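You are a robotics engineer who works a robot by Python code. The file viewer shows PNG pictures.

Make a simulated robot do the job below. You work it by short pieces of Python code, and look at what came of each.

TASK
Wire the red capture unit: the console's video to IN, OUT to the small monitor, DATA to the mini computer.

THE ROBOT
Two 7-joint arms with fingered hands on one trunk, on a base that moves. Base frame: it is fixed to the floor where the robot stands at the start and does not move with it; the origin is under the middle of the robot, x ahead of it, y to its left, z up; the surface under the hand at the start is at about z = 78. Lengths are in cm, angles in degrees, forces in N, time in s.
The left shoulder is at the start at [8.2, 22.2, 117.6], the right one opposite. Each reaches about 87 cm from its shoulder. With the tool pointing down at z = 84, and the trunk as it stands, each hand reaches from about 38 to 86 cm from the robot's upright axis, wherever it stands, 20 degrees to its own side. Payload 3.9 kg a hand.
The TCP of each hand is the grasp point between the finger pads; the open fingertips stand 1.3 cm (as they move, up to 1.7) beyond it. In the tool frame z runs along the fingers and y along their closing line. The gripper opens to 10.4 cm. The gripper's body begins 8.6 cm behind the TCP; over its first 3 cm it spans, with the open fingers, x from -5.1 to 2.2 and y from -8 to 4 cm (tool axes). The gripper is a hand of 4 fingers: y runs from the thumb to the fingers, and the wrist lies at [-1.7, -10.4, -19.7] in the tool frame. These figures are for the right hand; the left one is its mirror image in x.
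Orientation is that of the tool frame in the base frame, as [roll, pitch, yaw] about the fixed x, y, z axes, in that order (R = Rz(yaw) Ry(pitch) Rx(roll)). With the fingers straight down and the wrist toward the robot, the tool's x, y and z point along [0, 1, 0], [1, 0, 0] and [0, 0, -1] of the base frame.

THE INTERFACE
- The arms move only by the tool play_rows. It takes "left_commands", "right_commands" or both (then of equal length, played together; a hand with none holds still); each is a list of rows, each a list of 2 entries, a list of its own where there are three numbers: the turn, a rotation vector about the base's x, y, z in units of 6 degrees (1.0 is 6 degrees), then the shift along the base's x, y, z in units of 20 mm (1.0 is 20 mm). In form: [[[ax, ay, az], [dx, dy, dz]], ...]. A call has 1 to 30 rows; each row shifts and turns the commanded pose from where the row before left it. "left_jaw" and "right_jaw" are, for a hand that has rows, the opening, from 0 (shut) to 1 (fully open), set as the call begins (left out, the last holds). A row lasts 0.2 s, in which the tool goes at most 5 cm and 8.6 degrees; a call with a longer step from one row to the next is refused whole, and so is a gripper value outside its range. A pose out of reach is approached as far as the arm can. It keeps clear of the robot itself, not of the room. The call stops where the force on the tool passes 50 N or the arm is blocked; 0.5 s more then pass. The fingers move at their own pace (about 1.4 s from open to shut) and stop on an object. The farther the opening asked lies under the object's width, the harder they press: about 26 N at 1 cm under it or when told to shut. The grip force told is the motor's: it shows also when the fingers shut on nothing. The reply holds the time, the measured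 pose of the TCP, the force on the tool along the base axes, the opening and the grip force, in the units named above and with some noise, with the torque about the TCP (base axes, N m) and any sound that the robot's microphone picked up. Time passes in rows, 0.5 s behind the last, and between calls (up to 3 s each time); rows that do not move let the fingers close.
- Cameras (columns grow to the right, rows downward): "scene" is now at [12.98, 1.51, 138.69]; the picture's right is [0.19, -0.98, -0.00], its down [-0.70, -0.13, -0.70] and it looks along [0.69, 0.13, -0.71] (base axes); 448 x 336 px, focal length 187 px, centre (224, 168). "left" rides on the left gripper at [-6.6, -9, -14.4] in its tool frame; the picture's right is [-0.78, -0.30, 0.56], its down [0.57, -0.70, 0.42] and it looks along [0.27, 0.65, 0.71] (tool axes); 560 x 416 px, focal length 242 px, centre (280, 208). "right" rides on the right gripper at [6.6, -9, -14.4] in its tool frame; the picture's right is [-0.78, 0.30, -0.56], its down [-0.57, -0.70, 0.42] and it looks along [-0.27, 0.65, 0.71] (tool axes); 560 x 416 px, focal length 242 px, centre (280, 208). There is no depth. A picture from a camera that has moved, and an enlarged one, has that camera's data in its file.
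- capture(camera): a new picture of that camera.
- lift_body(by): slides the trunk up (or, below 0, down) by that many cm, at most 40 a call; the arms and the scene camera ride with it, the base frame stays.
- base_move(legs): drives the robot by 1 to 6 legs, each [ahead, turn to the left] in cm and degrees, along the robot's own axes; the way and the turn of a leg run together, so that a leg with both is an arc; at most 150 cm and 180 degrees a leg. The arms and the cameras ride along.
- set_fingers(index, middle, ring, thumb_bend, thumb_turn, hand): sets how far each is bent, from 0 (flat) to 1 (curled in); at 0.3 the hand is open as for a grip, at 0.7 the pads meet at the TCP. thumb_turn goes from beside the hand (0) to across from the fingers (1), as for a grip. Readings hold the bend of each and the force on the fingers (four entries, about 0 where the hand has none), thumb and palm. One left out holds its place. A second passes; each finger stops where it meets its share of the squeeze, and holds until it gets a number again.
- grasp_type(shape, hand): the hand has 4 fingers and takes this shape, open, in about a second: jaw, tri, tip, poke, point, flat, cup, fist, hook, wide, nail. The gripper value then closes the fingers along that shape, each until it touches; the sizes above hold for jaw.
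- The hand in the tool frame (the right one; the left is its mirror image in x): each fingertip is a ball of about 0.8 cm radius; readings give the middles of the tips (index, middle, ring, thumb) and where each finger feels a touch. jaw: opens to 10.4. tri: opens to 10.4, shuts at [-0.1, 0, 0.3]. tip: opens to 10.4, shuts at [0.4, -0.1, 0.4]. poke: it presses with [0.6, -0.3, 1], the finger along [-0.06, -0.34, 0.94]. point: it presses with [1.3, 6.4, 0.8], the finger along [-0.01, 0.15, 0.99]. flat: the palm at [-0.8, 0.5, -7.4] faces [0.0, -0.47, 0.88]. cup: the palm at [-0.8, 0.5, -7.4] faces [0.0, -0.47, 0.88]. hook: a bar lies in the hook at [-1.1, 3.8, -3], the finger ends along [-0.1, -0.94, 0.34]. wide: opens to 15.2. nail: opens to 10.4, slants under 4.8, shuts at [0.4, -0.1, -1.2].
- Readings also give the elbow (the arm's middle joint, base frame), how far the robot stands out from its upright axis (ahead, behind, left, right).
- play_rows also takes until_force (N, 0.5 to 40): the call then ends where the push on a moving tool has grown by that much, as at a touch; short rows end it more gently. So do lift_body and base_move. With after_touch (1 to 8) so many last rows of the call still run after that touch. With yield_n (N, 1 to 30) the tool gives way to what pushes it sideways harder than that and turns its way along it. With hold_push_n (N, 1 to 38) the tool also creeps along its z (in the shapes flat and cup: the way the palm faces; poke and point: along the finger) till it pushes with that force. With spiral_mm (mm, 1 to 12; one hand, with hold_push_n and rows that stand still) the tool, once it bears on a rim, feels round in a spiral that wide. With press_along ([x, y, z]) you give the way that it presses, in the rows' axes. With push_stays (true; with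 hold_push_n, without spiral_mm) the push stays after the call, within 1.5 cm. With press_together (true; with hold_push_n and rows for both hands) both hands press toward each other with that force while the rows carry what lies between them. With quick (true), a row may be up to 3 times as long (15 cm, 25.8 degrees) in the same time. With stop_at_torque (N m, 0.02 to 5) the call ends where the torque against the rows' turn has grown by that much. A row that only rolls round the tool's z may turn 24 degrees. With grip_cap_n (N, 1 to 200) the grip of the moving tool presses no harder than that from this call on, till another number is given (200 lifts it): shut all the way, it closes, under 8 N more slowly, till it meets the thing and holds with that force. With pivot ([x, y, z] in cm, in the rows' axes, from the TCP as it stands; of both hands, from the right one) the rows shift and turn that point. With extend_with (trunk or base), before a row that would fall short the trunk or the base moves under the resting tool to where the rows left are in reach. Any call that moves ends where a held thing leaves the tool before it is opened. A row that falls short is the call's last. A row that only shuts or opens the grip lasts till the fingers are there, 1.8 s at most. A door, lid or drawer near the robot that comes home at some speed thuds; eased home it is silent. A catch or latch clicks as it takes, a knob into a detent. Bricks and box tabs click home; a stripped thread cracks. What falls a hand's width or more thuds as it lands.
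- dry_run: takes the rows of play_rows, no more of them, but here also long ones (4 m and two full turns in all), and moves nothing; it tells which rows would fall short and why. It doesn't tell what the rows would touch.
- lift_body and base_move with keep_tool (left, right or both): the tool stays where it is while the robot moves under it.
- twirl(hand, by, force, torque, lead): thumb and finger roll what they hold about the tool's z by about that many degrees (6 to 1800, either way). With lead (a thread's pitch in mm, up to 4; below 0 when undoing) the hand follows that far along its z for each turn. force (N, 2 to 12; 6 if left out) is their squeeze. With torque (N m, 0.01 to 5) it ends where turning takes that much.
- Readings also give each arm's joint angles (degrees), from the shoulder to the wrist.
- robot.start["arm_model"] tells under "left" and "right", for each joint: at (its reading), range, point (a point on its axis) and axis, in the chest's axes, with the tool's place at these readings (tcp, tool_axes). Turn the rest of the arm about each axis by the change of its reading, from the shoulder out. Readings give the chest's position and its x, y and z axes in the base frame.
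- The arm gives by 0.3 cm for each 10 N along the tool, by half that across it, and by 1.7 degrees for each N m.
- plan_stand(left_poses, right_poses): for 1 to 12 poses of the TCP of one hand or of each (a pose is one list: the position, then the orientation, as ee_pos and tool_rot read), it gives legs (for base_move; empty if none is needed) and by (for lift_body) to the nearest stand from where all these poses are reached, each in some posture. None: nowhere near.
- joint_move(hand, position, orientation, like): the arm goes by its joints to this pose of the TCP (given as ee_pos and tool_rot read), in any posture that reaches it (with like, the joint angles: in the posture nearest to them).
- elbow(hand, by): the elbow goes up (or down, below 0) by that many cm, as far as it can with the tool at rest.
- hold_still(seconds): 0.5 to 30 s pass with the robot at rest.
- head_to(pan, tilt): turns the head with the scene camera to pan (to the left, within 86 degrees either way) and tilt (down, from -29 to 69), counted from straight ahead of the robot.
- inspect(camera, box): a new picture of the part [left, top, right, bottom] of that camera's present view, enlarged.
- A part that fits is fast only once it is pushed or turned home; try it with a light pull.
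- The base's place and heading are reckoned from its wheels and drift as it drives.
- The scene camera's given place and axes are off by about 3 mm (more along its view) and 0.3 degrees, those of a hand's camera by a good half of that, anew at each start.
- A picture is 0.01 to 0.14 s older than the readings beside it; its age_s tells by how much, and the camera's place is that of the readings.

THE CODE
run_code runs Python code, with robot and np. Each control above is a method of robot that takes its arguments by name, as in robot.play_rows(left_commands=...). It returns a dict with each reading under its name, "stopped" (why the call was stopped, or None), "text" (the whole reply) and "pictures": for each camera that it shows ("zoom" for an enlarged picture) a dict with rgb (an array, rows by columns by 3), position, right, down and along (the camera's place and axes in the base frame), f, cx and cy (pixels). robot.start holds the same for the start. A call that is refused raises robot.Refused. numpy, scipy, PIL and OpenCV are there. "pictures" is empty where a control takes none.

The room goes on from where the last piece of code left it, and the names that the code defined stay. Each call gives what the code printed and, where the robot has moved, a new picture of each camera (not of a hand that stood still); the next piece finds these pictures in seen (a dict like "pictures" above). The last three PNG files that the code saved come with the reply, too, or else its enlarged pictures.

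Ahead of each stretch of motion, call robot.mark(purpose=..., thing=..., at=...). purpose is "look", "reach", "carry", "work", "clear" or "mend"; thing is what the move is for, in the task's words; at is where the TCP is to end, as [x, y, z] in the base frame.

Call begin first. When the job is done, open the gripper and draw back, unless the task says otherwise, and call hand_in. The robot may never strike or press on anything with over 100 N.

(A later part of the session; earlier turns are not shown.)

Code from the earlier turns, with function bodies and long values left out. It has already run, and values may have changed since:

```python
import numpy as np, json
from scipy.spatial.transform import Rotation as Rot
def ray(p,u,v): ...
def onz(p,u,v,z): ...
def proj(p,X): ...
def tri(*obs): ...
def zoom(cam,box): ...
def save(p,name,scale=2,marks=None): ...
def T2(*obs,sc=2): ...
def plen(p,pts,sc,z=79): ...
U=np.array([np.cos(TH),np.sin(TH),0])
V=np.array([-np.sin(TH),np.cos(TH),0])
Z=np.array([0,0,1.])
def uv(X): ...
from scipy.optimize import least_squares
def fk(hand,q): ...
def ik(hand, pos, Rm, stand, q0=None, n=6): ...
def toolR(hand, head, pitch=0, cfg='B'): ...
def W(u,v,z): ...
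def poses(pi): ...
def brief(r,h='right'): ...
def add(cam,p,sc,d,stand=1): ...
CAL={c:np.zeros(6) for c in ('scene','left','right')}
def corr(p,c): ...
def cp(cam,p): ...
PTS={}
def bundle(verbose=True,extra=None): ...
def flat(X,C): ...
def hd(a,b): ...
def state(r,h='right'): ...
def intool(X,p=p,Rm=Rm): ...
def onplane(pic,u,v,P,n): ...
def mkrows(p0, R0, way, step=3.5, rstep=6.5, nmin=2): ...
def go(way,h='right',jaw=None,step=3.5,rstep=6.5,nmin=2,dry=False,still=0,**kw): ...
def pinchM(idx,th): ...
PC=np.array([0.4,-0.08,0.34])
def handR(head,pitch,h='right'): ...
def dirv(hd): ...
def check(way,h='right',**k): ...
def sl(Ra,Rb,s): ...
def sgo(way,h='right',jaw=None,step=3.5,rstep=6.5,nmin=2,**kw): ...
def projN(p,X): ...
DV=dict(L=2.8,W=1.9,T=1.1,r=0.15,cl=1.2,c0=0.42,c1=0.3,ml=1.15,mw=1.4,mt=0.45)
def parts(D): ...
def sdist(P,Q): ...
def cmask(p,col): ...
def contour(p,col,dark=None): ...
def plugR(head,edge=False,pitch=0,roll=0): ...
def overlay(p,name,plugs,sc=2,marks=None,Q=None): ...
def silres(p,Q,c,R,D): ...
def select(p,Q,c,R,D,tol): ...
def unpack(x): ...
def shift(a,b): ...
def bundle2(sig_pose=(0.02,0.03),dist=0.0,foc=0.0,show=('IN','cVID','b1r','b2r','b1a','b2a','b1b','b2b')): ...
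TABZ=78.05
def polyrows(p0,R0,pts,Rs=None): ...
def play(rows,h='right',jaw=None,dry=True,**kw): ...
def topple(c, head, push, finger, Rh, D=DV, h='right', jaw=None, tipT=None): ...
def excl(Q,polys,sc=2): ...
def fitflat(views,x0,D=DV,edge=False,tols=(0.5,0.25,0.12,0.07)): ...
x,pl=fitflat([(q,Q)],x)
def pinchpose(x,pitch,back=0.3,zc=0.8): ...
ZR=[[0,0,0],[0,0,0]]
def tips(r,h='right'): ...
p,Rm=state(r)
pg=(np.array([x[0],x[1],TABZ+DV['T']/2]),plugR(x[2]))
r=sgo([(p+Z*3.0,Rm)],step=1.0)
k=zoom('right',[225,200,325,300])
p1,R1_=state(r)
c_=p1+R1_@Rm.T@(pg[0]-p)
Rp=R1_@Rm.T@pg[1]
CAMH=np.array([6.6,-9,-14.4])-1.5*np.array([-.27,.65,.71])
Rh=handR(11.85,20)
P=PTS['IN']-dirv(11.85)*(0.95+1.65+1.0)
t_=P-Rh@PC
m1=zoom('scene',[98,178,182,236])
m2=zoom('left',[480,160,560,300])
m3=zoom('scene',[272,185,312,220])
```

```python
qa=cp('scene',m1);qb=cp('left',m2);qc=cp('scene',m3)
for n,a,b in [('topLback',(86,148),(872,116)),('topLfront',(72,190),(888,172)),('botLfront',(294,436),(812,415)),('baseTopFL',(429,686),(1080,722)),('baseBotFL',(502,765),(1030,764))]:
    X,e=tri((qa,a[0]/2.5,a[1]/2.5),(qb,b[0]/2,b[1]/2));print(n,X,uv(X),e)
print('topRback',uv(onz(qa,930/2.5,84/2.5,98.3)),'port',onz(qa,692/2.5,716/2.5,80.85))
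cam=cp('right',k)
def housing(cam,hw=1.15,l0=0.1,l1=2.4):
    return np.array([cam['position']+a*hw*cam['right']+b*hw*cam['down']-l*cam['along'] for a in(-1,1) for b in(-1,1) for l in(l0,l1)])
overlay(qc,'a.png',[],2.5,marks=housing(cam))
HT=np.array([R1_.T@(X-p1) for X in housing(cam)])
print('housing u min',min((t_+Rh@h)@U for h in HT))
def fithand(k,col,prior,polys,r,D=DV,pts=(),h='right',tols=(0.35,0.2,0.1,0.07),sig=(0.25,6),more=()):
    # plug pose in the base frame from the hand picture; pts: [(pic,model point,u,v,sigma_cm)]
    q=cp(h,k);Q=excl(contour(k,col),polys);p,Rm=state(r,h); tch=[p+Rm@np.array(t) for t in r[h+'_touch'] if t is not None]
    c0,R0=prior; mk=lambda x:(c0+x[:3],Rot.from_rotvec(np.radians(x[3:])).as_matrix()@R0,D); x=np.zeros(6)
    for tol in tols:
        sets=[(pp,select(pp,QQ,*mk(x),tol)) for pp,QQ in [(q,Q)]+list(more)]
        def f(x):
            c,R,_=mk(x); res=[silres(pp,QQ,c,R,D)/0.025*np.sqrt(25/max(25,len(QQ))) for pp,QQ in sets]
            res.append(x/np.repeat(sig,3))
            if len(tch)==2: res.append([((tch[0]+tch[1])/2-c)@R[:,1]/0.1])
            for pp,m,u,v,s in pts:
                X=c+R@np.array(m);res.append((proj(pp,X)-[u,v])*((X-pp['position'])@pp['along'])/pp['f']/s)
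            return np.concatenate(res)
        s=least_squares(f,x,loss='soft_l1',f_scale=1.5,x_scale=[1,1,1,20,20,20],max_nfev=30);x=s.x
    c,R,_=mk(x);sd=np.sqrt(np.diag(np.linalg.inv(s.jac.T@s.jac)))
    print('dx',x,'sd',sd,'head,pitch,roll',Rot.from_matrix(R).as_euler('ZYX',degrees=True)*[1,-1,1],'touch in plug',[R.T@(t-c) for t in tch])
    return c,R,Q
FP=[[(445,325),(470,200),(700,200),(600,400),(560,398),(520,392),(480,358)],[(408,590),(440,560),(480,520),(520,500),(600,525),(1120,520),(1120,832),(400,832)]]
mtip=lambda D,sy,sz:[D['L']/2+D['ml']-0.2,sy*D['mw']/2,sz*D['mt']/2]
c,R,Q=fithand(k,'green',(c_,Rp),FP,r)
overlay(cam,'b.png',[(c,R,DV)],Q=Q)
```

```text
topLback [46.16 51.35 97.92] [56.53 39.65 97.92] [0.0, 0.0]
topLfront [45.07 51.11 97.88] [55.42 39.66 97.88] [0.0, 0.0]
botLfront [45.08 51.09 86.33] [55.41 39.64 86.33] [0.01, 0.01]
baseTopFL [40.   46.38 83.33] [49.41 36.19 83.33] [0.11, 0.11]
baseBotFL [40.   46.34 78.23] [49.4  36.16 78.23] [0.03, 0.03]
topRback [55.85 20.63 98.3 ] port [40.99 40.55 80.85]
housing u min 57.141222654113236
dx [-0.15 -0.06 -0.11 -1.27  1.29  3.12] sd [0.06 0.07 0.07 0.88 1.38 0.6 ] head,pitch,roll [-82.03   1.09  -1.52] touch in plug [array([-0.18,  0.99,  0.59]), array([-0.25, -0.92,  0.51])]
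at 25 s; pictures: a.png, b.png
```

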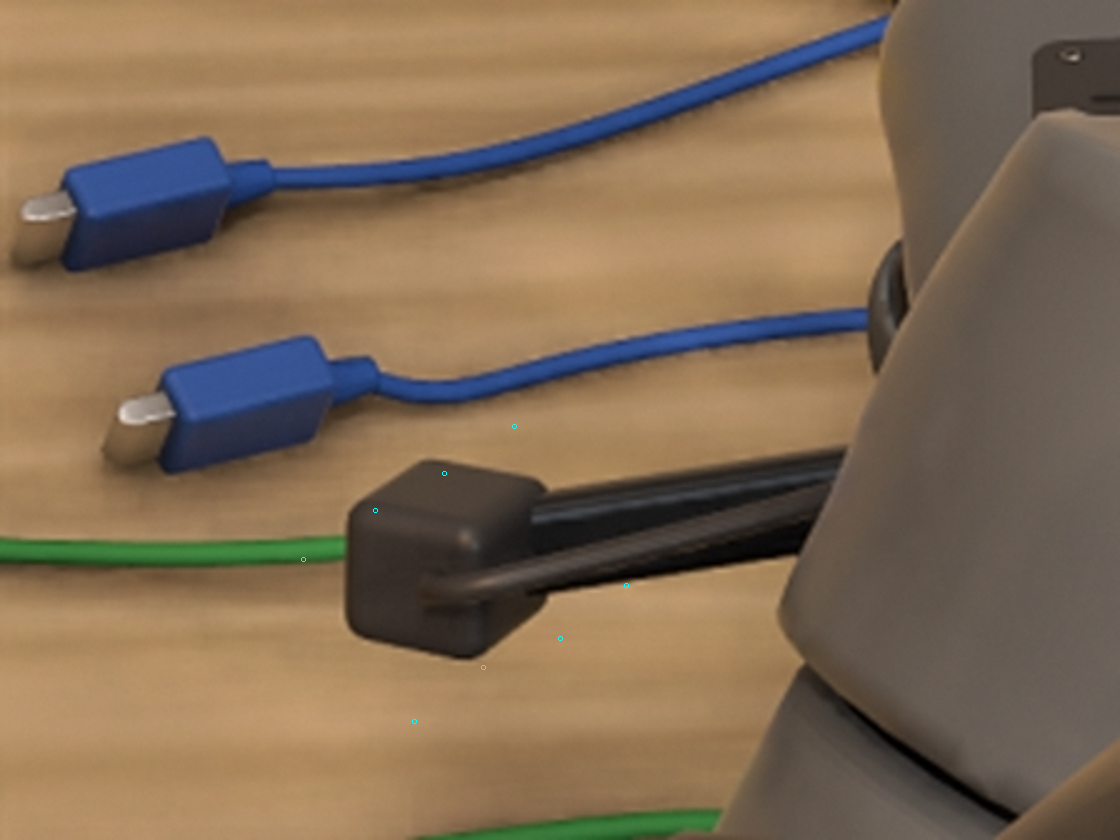

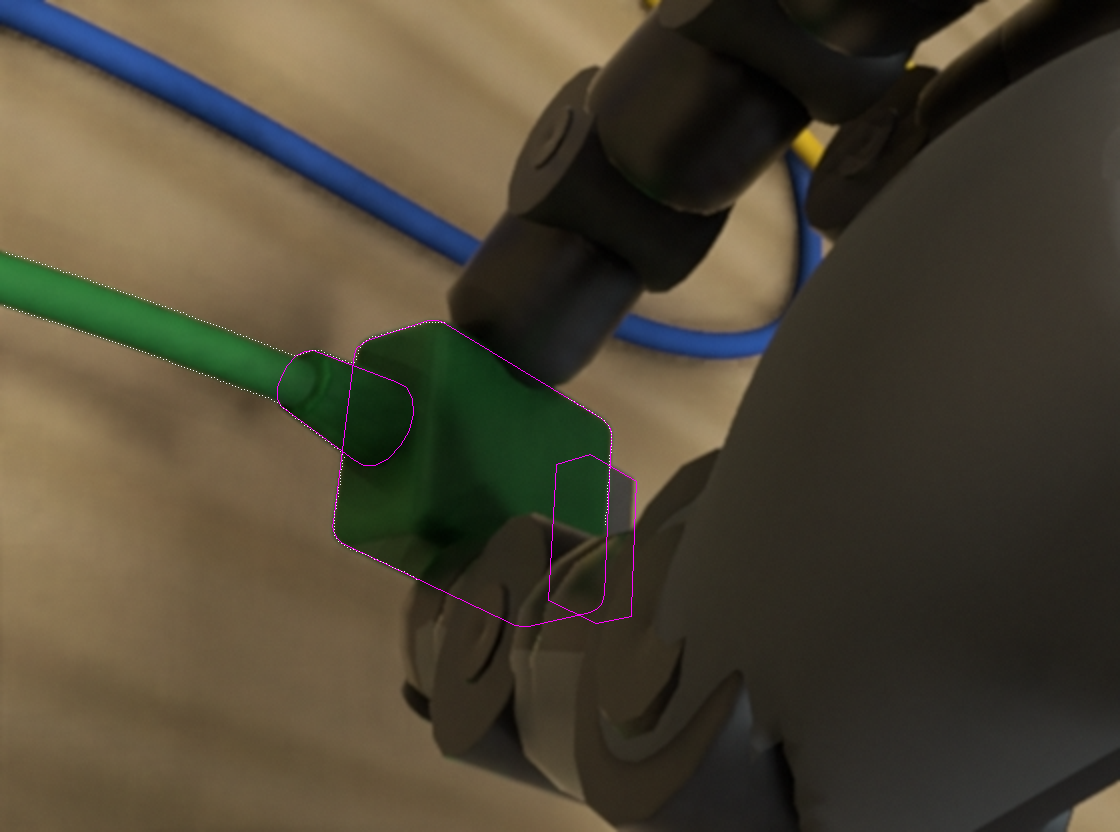

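```python
def toin(c,R,r,h='right'):
    p,Rm=state(r,h); return Rm.T@(c-p),Rm.T@R
IH=toin(c,R,r)
TIPX=lambda D:D['L']/2+D['ml']
def portpose(P,hd_,IH,gap,left=0,up=0,pitch=0,D=DV):
    Rp=plugR(hd_,pitch=pitch); tip=P-dirv(hd_)*gap+dirv(hd_+90)*left+Z*up
    c=tip-Rp[:,0]*TIPX(D); Rh=Rp@IH[1].T; return c-Rh@IH[0],Rh
def portcorners(P,hd_,w=1.55,hh=0.58): return np.array([P+dirv(hd_+90)*a*w/2+Z*b*hh/2 for a,b in((1,1),(-1,1),(-1,-1),(1,-1))])
marks=[]
for gap,left,up in [(0.7,-1.3,0),(0.3,0,0)]:
    t_,Rh=portpose(PTS['IN'],11.85,IH,gap,left,up)
    marks+=[p1+R1_@Rh.T@(X-t_) for X in portcorners(PTS['IN'],11.85)]
    print('housing',min((t_+Rh@h)@U for h in HT),'wrist',uv(t_+Rh@np.array([-1.7,-10.4,-19.7])))
overlay(cam,'a.png',[],marks=marks)
tS,RS=portpose(PTS['IN'],11.85,IH,0.8,-1.3,0.0,pitch=-3)
print('housing',min((tS+RS@h)@U for h in HT))
Rlow=portpose(PTS['IN'],11.85,IH,0,0,0,pitch=-9)[1]
way=[(W(53,-18,87),sl(R1_,Rlow,0.15)),(W(57,0,89.5),sl(R1_,Rlow,0.55)),(W(66,17,90),sl(R1_,Rlow,0.9)),(W(72.3,27,88.5),Rlow),(tS+Z*4-V*0.8,sl(Rlow,RS,0.3)),(tS,RS)]
rows=mkrows(p1,R1_,way,step=3.2)
def trace(rows,p,R):
    out=[]
    for a,d in rows:
        R=Rot.from_rotvec(np.radians(np.array(a)*6)).as_matrix()@R;p=p+np.array(d)*2;out.append((p,R))
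    return out
def boxd(X,lo,hi): X=uv(X);return np.linalg.norm(np.maximum(0,np.maximum(np.array(lo)-X,X-np.array(hi))))
SCREEN=([55.3,20.6,86.2],[56.55,39.8,98.0]);CONS=([65.9,6.2,78],[77.8,20.6,85.1]);CAPT=([75.95,22.4,78],[88,37,83.65])
for pp,RR in trace(rows,p1,R1_): print(uv(pp),'cam-screen %.1f'%min(boxd(pp+RR@h,*SCREEN) for h in HT),'wrist-screen %.1f'%boxd(pp+RR@np.array([-1.7,-10.4,-19.7]),*SCREEN),'plug-cons %.1f'%boxd(pp+RR@IH[0],*CONS),'plug-cap %.1f'%boxd(pp+RR@(IH[0]+IH[1][:,0]*TIPX(DV)),*CAPT))
print(check(way,step=3.2))
```

```text
housing 57.16054614335317 wrist [65.26 22.4  99.76]
housing 57.58655649516916 wrist [65.69 23.69 99.76]
housing 57.726412567863306
[ 51.74 -28.47  83.08] cam-screen 34.2 wrist-screen 42.8 plug-cons 37.5 plug-cap 58.5
[ 51.9  -26.32  84.09] cam-screen 32.7 wrist-screen 41.5 plug-cons 35.5 plug-cap 56.5
[ 52.16 -23.43  85.31] cam-screen 30.7 wrist-screen 39.7 plug-cons 32.7 plug-cap 53.7
[ 52.54 -20.52  86.34] cam-screen 28.8 wrist-screen 37.9 plug-cons 29.9 plug-cap 50.9
[ 53.09 -17.6   87.09] cam-screen 27.0 wrist-screen 36.2 plug-cons 27.1 plug-cap 48.0
[ 53.72 -14.64  87.68] cam-screen 26.0 wrist-screen 34.9 plug-cons 24.3 plug-cap 45.0
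[ 54.38 -11.62  88.22] cam-screen 24.8 wrist-screen 33.6 plug-cons 21.4 plug-cap 41.9
[55.06 -8.58 88.68] cam-screen 23.5 wrist-screen 32.2 plug-cons 18.6 plug-cap 38.8
[55.74 -5.53 89.06] cam-screen 22.3 wrist-screen 30.7 plug-cons 15.9 plug-cap 35.6
[56.43 -2.49 89.35] cam-screen 21.2 wrist-screen 29.1 plug-cons 13.4 plug-cap 32.6
[57.12  0.5  89.52] cam-screen 20.0 wrist-screen 27.5 plug-cons 11.1 plug-cap 29.5
[58.09  3.4  89.65] cam-screen 18.5 wrist-screen 25.6 plug-cons 9.1 plug-cap 26.5
[59.41  6.2  89.77] cam-screen 16.7 wrist-screen 23.7 plug-cons 7.6 plug-cap 23.4
[60.97  8.94 89.86] cam-screen 14.9 wrist-screen 21.9 plug-cons 6.3 plug-cap 20.2
[62.66 11.64 89.94] cam-screen 12.9 wrist-screen 20.2 plug-cons 5.1 plug-cap 17.0
[64.37 14.31 89.98] cam-screen 11.0 wrist-screen 18.7 plug-cons 4.2 plug-cap 13.9
[65.99 16.99 90.  ] cam-screen 9.2 wrist-screen 17.4 plug-cons 3.8 plug-cap 11.0
[67.78 19.6  89.87] cam-screen 7.0 wrist-screen 16.2 plug-cons 3.7 plug-cap 8.4
[69.74 22.16 89.51] cam-screen 5.2 wrist-screen 15.5 plug-cons 3.7 plug-cap 6.1
[71.43 24.75 89.  ] cam-screen 4.1 wrist-screen 15.2 plug-cons 5.0 plug-cap 4.6
[72.41 27.51 88.38] cam-screen 4.0 wrist-screen 14.8 plug-cons 7.2 plug-cap 3.6
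[72.89 30.85 87.32] cam-screen 3.3 wrist-screen 13.7 plug-cons 10.2 plug-cap 2.5
[73.05 32.77 85.63] cam-screen 2.0 wrist-screen 12.4 plug-cons 12.1 plug-cap 1.0
[73.06 33.29 83.35] cam-screen 1.4 wrist-screen 10.6 plug-cons 12.6 plug-cap 0.7
[73.04 33.37 82.06] cam-screen 1.2 wrist-screen 9.9 plug-cons 12.7 plug-cap 0.7
(True, 25, 'every row is in reach\nright fingertips at the last pose, as now bent (base frame): [[63.1, 50.3, 81.6], [63.2, 48.0, 87.9], [64.8, 47.6, 88.9], [63.7, 47.3, 81.7]]')
at 25 s; pictures: scene, a.png
```

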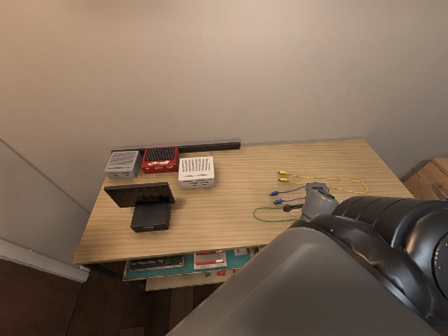

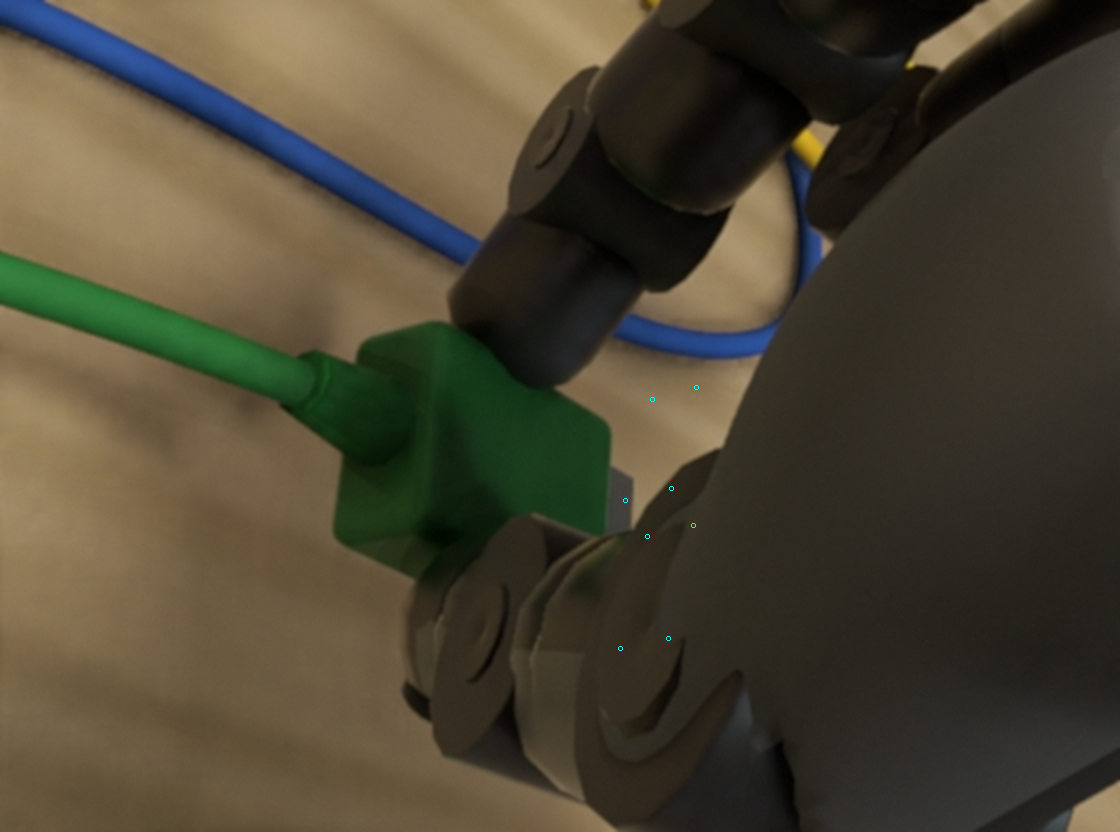

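```python
tS,RS=portpose(PTS['IN'],11.85,IH,0.9,-1.9,0.0,pitch=-3)
way=[(W(53,-18,87),sl(R1_,Rlow,0.15)),(W(57,0,89.5),sl(R1_,Rlow,0.55)),(W(66,17,90),sl(R1_,Rlow,0.9)),(W(72.0,27,88.5),Rlow),(tS+Z*3.5-V*0.5-U*0.2,sl(Rlow,RS,0.3))]
r=sgo(way,step=3.0)
tips(r);print(r['right_touch'],r['right_elbow'])
k=zoom('right',[225,150,375,300]);save(k,'a.png',2)
s1=zoom('scene',[130,135,190,185]);save(s1,'b.png',2.5)
l1=zoom('left',[480,95,560,175]);save(l1,'c.png',2)
```

```text
t 30.9 stopped None pos [63.68, 47.92, 85.43] rot [174.5, 10.7, 175.0] F [0.6, -0.7, 0.7] T [-0.03, 0.01, 0.0] w 1.51 g 11.9
tips [array([63.07, 49.31, 85.05]), array([63.61, 46.22, 84.96])] [11.2, 0.0, 0.0, 0.1, 10.5, 0.0] [[0.79, 1.3, 0.36], [-1.09, -0.33, -5.75], [-2.99, -0.46, -6.45], [0.01, -1.74, 0.31]]
[[0.65, 0.79, 0.48], None, None, [0.34, -0.99, 0.51]] [48.9, 2.77, 104.52]
at 31 s; pictures: scene, right, a.png, b.png, c.png
```

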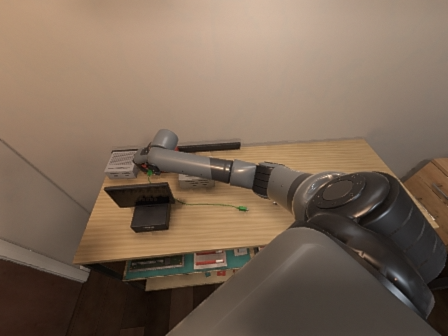

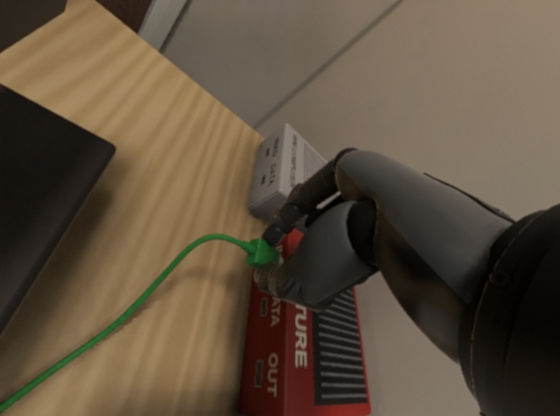

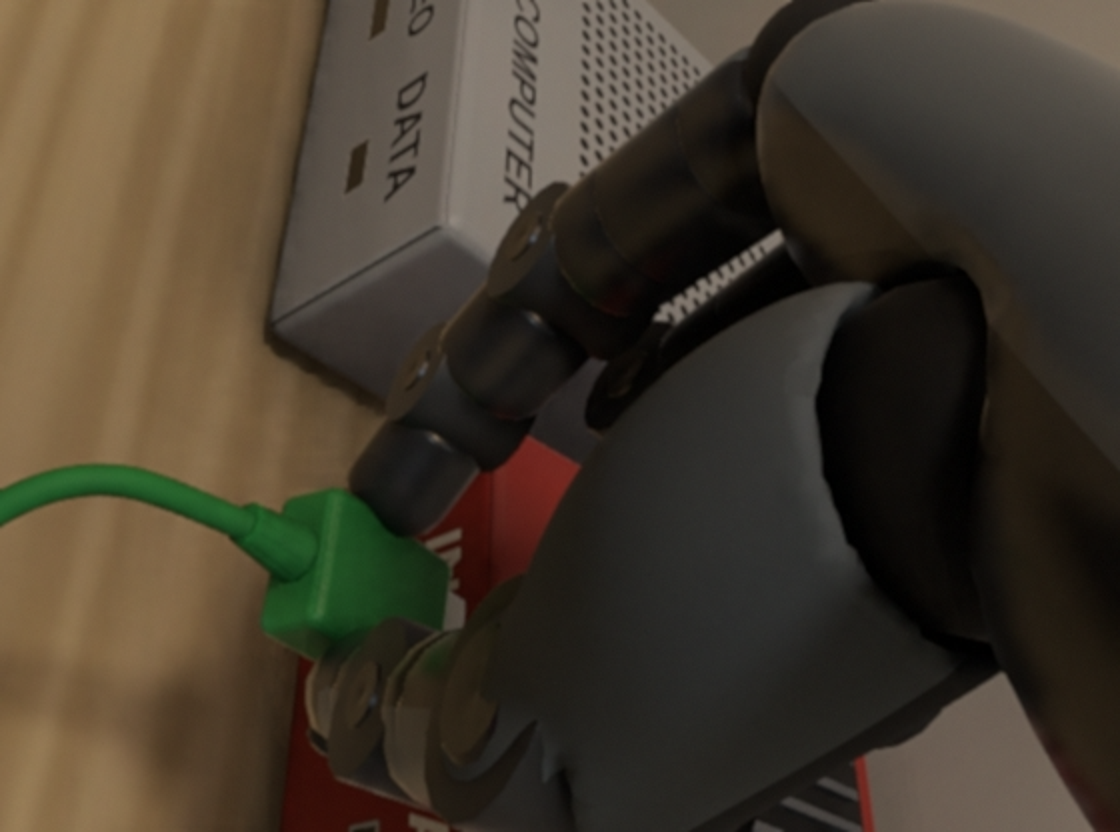

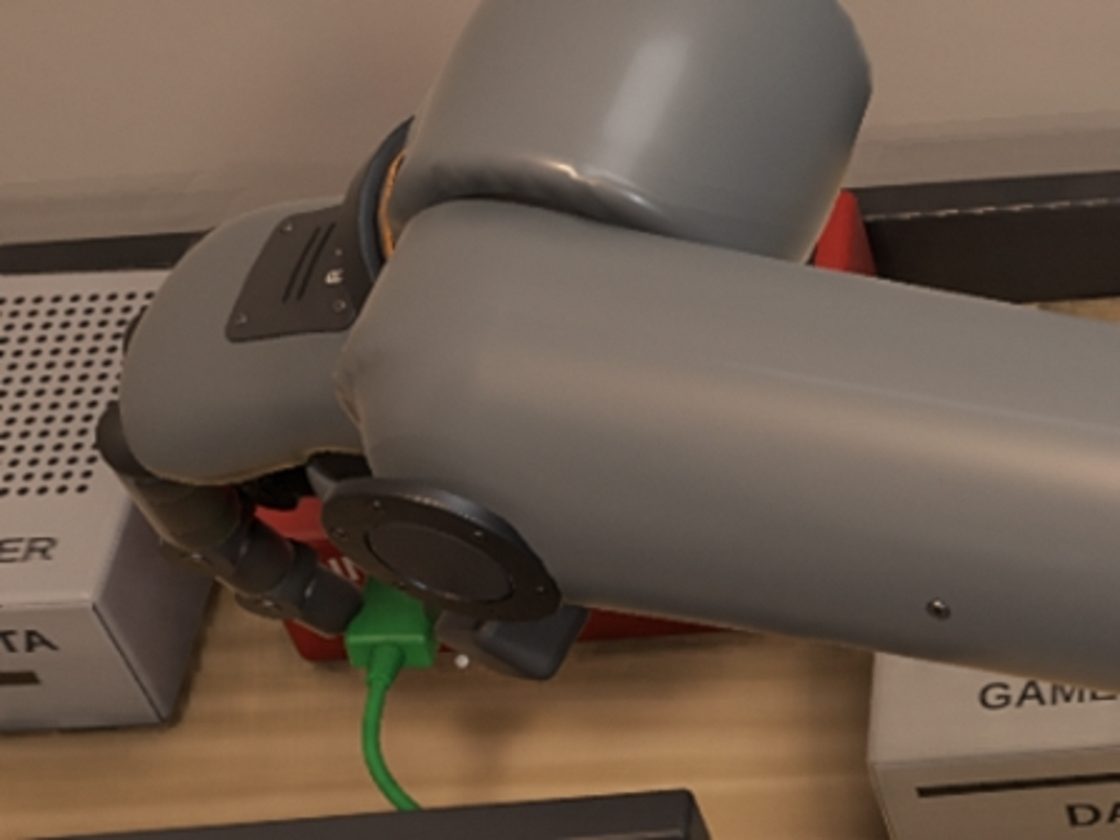

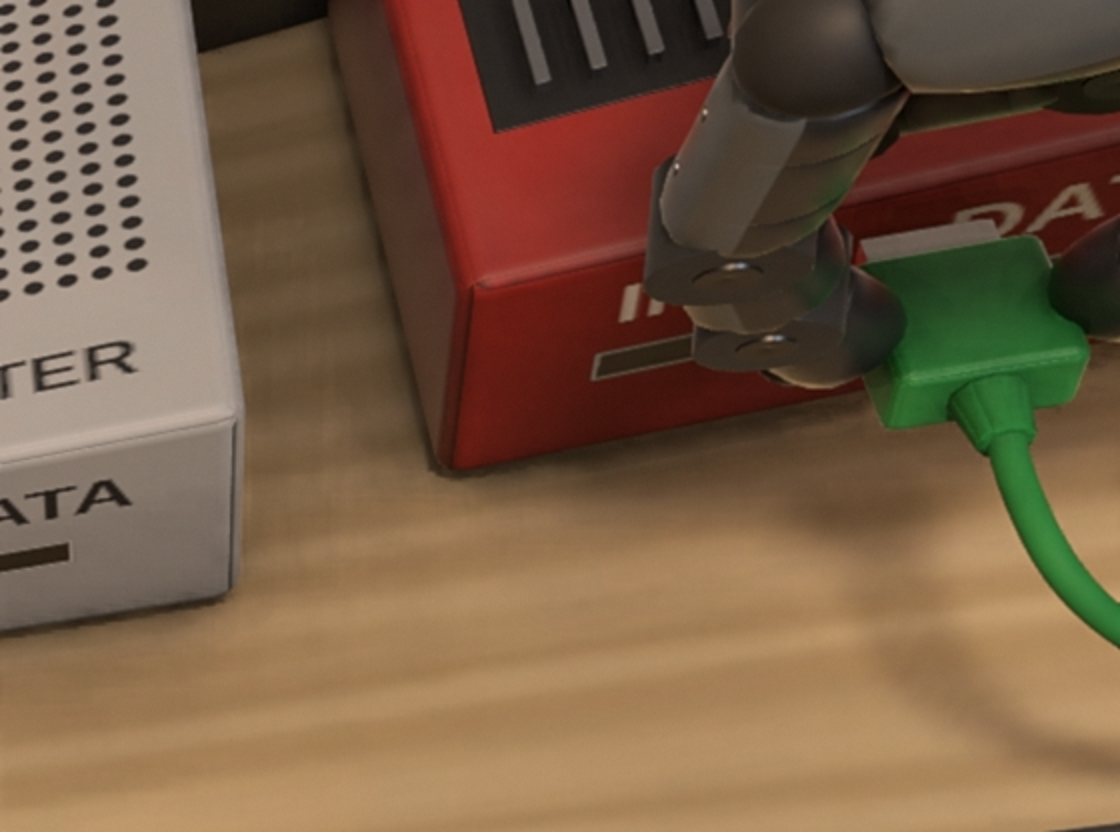

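```python
ka=zoom('right',[230,285,380,412]);save(ka,'a.png',2)
kb=zoom('right',[240,120,340,215]);save(kb,'b.png',2)
sa=zoom('scene',[100,148,160,185]);save(sa,'c.png',2.5)
kp=zoom('right',[225,200,325,300]);lp=zoom('left',[520,105,560,150]);sp=zoom('scene',[138,160,166,182]); RA=r
```

```text
at 31 s; pictures: a.png, b.png, c.png
```

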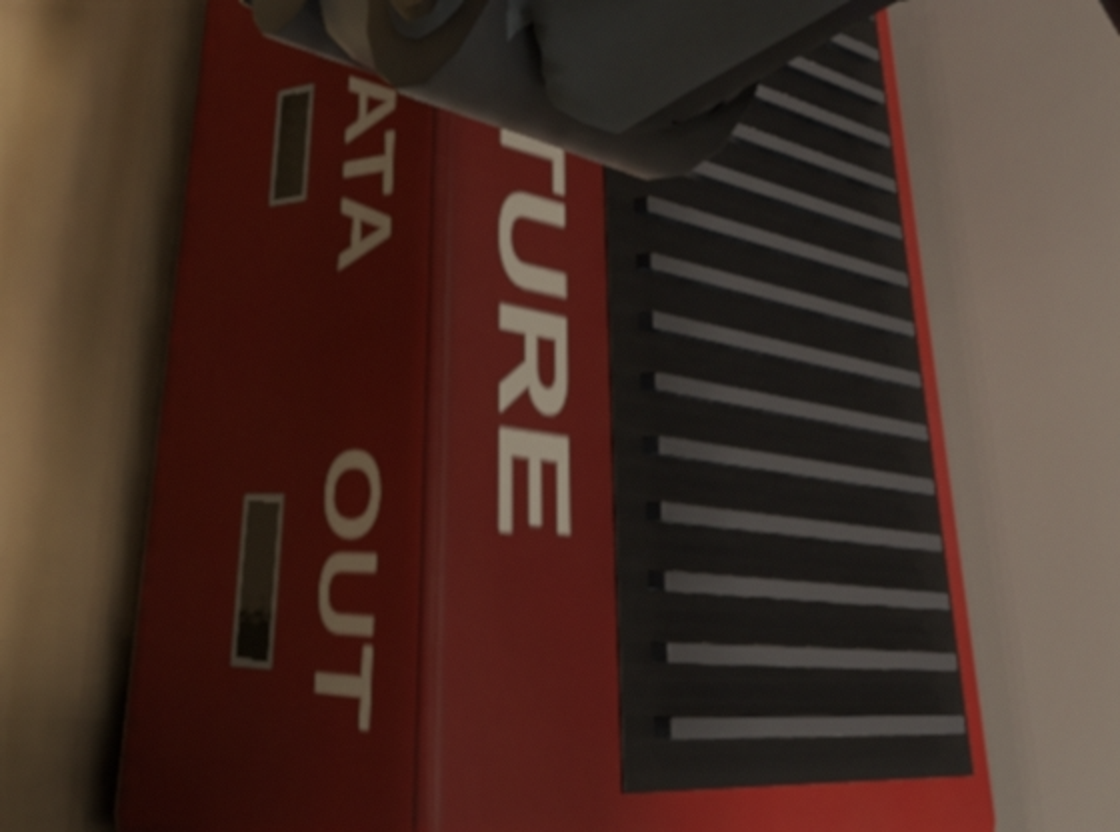

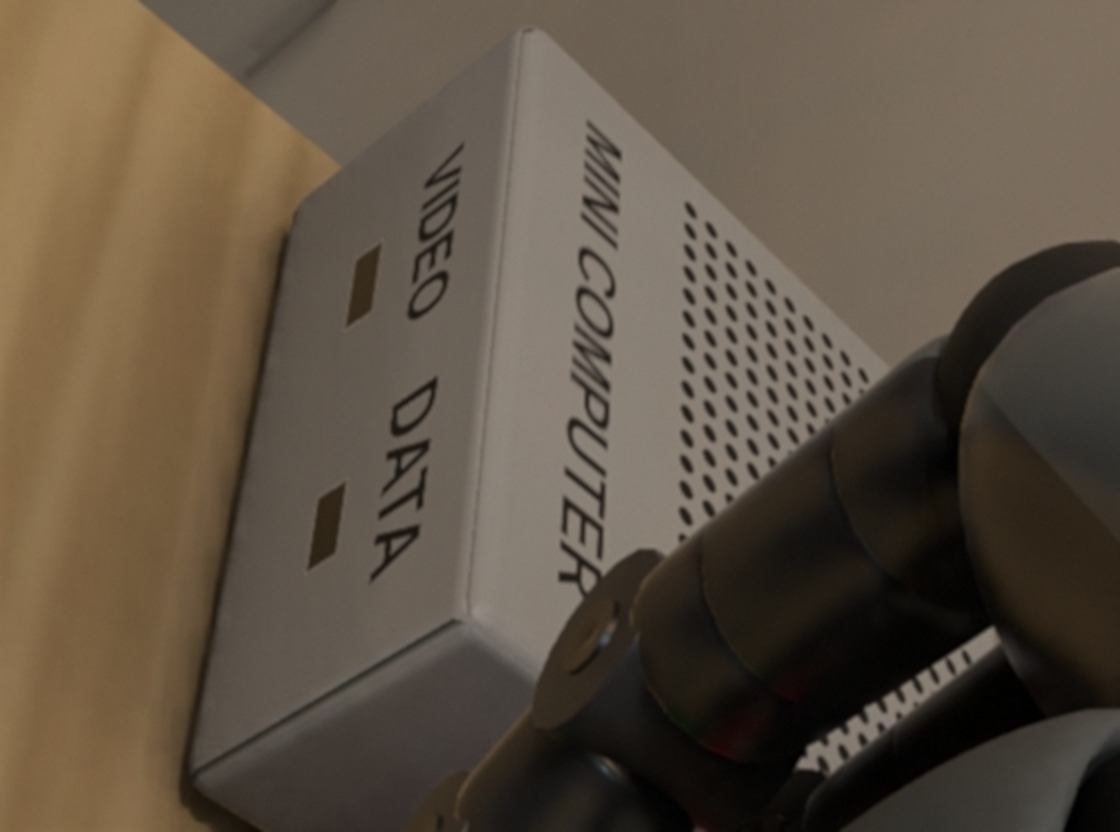

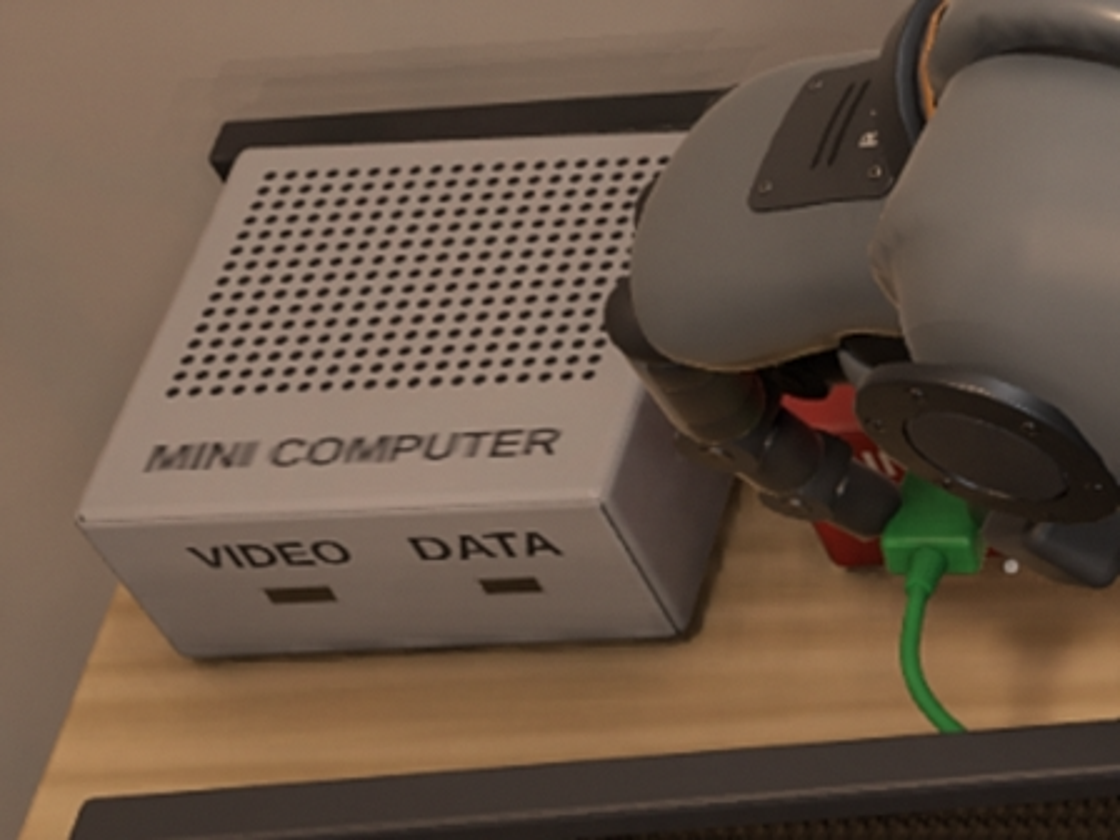

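```python
add('right',ka,2,dict(DATA=(292,145),OUT=(258,579),kFR=(622,794),kBR=(973,774)))
add('right',kb,2,dict(mVID=(364,284),mDATA=(326,526),mFL=(691,209)))
add('scene',sa,2.5,dict(mVID=(299.5,595.5),mDATA=(511.5,585.5),mFL=(173,392),mFR=(589,376),mBL=(269,176)))
add('left',l1,2,dict(mFR=(136,265),kFL=(496,133)))
C_,K_,X_=bundle2((0.04,0.06),show=('IN','DATA','OUT','cVID','mDATA','mVID'))
for i,c in enumerate(CAL): CAL[c]=C_[i,:6]
PTS.update(X_)
for kk,v in K_.items(): print(kk[0],np.array(kk[1:]),v)
qa=cp('right',ka);n=dirv(11.85)
for nm,cs in dict(DATA=[(279,91),(314,85),(305,201),(269,207)],OUT=[(245,494),(285,493),(272,668),(230,667)]).items():
    X=np.array([onplane(qa,u/2,v/2,PTS[nm],n) for u,v in cs]);print(nm,(X-PTS[nm])@np.c_[dirv(101.85),Z])
p,Rm=state(RA);pr=(p+Rm@IH[0],Rm@IH[1])
Ql=contour(lp,'green');Qs=contour(sp,'green')
c,R,Q=fithand(kp,'green',pr,FP,RA)
overlay(cp('right',kp),'a.png',[(c,R,DV)],Q=Q);overlay(cp('left',lp),'b.png',[(c,R,DV)],Q=Ql);overlay(cp('scene',sp),'c.png',[(c,R,DV)],2.5,Q=Qs)
```

```text
cost 44.0 rms 0.92 [('mVID', 'right', 3.1), ('mBL', 'right', 2.5), ('kFR', 'right', 2.8)]
[[-0.146, 0.148, -0.064, -0.018, -0.179, 0.111, -0.0, 0.0], [-0.001, -0.033, -0.166, 0.012, -0.024, -0.017, -0.0, -0.0], [0.044, 0.169, -0.047, 0.037, -0.115, -0.008, 0.0, 0.0]]
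{'IN': [66.31, 50.76, 80.85], 'DATA': [67.3, 46.05, 80.85], 'OUT': [68.28, 41.35, 80.84], 'cVID': [61.87, 24.91, 80.81], 'mDATA': [62.93, 59.14, 80.84], 'mVID': [62.13, 63.89, 80.82]}
left [ 28.26  53.87 128.3 ] [-0.    0.   -0.    0.   -0.    0.01]
left [ 28.26  53.88 128.29] [ 0.   -0.    0.   -0.    0.   -0.01]
right [ 51.17  13.09 128.65] [-0.01  0.03 -0.04 -0.02  0.    0.03]
right [53.7  38.29 97.55] [ 0.    0.01 -0.   -0.   -0.02 -0.02]
right [ 55.1   19.56 134.5 ] [ 0.01 -0.02  0.04  0.03  0.   -0.01]
scene [ 15.48  17.27 145.67] [ 0.    0.   -0.    0.    0.    0.02]
scene [ 18.5   11.48 145.04] [-0.    0.    0.   -0.01 -0.01 -0.02]
scene [ 18.51  11.5  145.  ] [-0.   -0.   -0.    0.01 -0.   -0.  ]
DATA [[ 0.76 -0.34]
 [ 0.73  0.36]
 [-0.72  0.35]
 [-0.72 -0.35]]
OUT [[ 0.87 -0.34]
 [ 0.88  0.37]
 [-0.78  0.36]
 [-0.8  -0.35]]
dx [-0.21 -0.01 -0.02  1.2   0.8  -2.76] sd [0.06 0.06 0.08 1.45 0.97 0.58] head,pitch,roll [ 9.54 -7.74  1.48] touch in plug [array([-0.07,  1.01,  0.54]), array([-0.17, -0.79,  0.43])]
at 31 s; pictures: a.png, b.png, c.png
```

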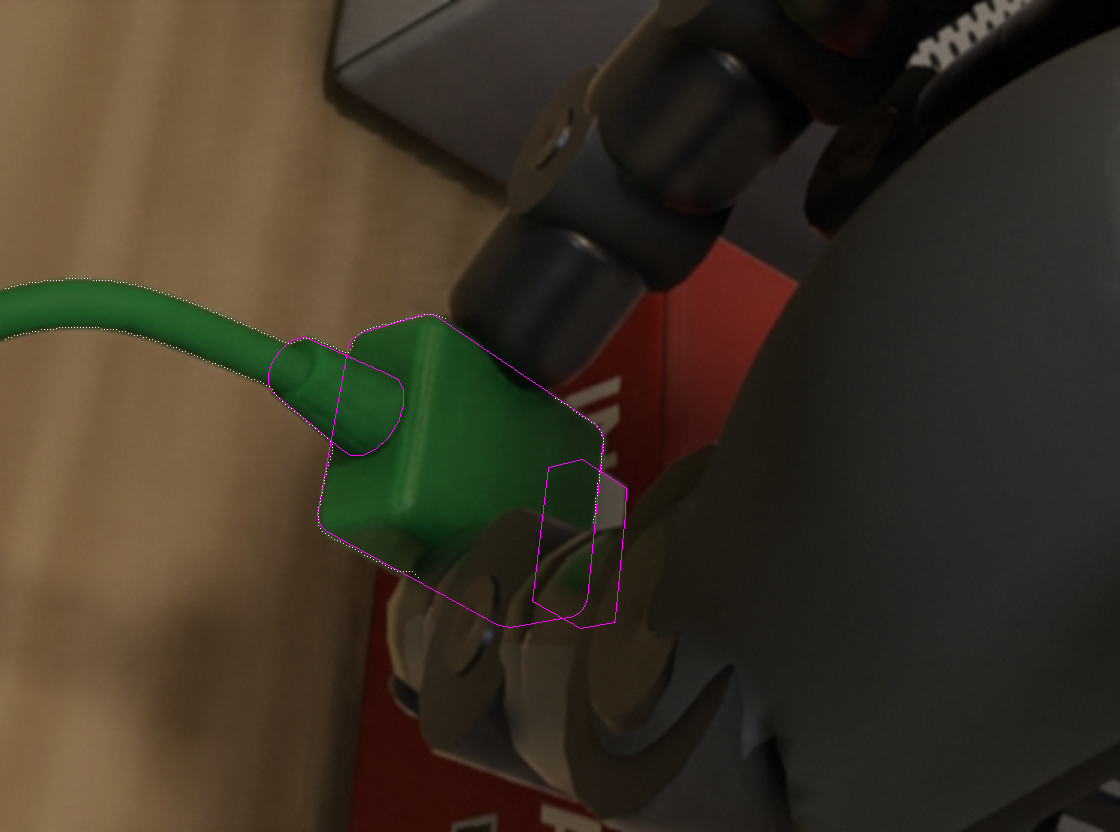

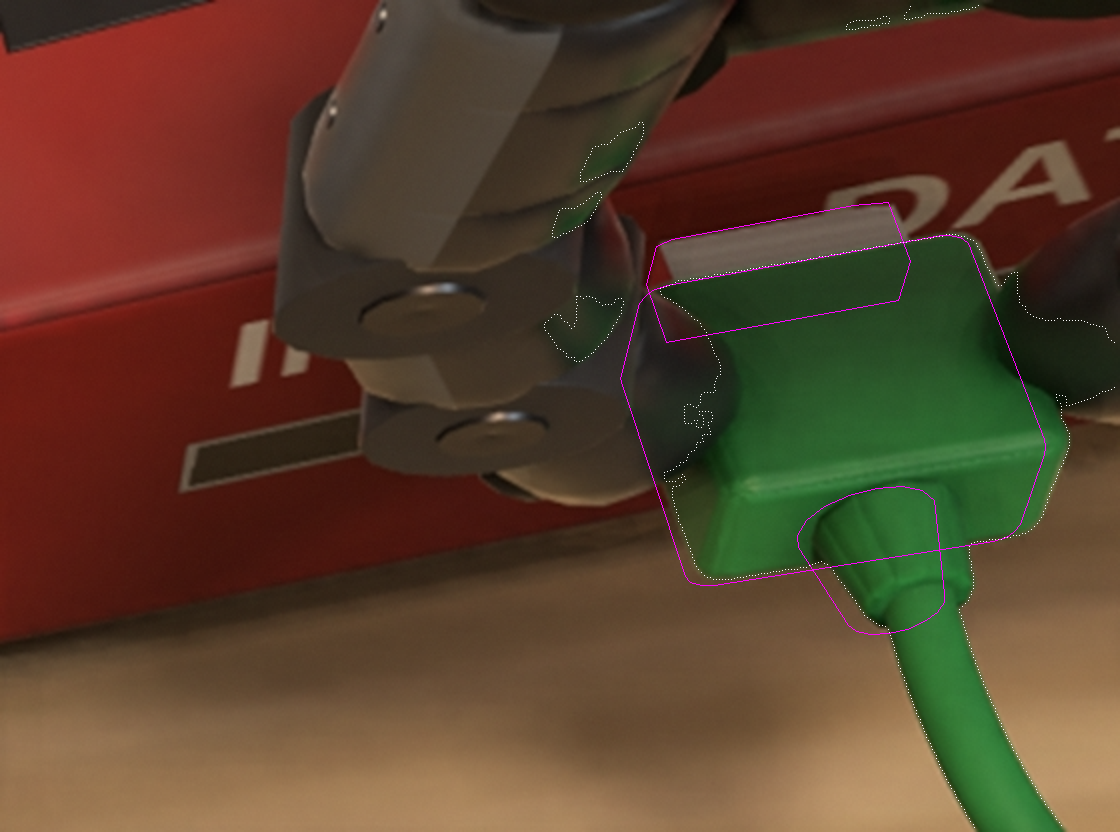

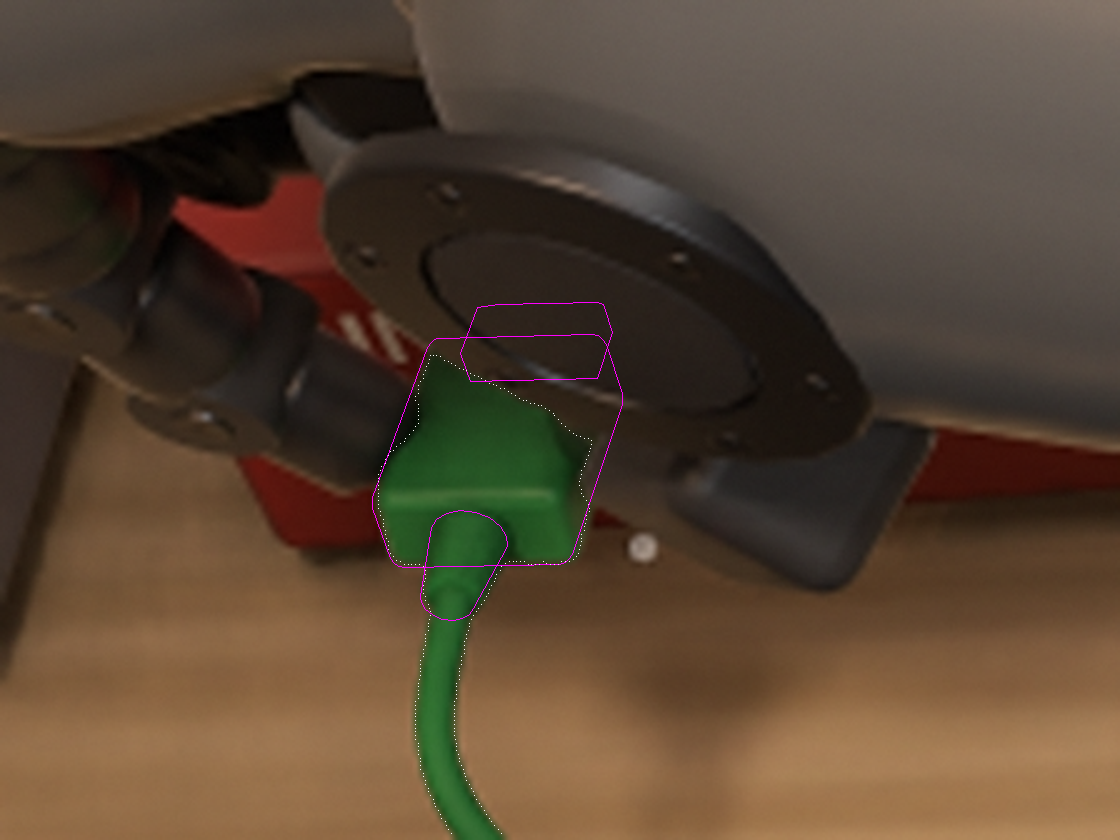

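```python
Ql2=excl(Ql,[[(0,0),(665,0),(665,275),(760,350),(760,420),(690,490),(0,490)],[(990,0),(1120,0),(1120,415),(1050,400),(980,340),(990,280)],[(0,0),(1120,0),(1120,200),(0,200)]])
Qs2=excl(Qs,[[(0,0),(1120,0),(1120,510),(560,510),(560,470),(380,470),(0,470)]],2.5)
views=[(cp('right',kp),Q),(cp('left',lp),Ql2),(cp('scene',sp),Qs2)]
keys=['L','W','T','r','cl','c0','c1']
def mkx(x):
    D=dict(DV);D.update(zip(keys,x[6:]));return c+x[:3],Rot.from_rotvec(np.radians(x[3:6])).as_matrix()@R,D
x=np.r_[np.zeros(6),[DV[k_] for k_ in keys]]
for tol in (0.2,0.1,0.06):
    sets=[(pp,select(pp,QQ,*mkx(x),tol)) for pp,QQ in views]
    f=lambda x:np.concatenate([silres(pp,QQ,*mkx(x))/0.02*np.sqrt(25/len(QQ)) for pp,QQ in sets]+[(x[6:]-[DV[k_] for k_ in keys])/0.05])
    s_=least_squares(f,x,loss='soft_l1',x_scale=[1,1,1,20,20,20]+[1]*7,max_nfev=30);x=s_.x
print(x);c2,R2,D2=mkx(x);print(Rot.from_matrix(R2).as_euler('ZYX',degrees=True)*[1,-1,1],[R2.T@(p+Rm@np.array(t)-c2) for t in RA['right_touch'] if t is not None])
overlay(views[0][0],'a.png',[(c2,R2,D2)],Q=Q);overlay(views[1][0],'b.png',[(c2,R2,D2)],Q=Ql2,marks=portcorners(PTS['IN'],11.85,1.66,0.71));overlay(views[2][0],'c.png',[(c2,R2,D2)],2.5,Q=Qs2)
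```

```text
[-0.04 -0.06  0.08  2.21  2.04  0.96  2.75  1.96  1.06  0.17  1.31  0.43  0.24]
[10.88 -9.36  4.04] [array([-0.01,  1.09,  0.42]), array([-0.14, -0.72,  0.39])]
at 31 s; pictures: a.png, b.png, c.png
```

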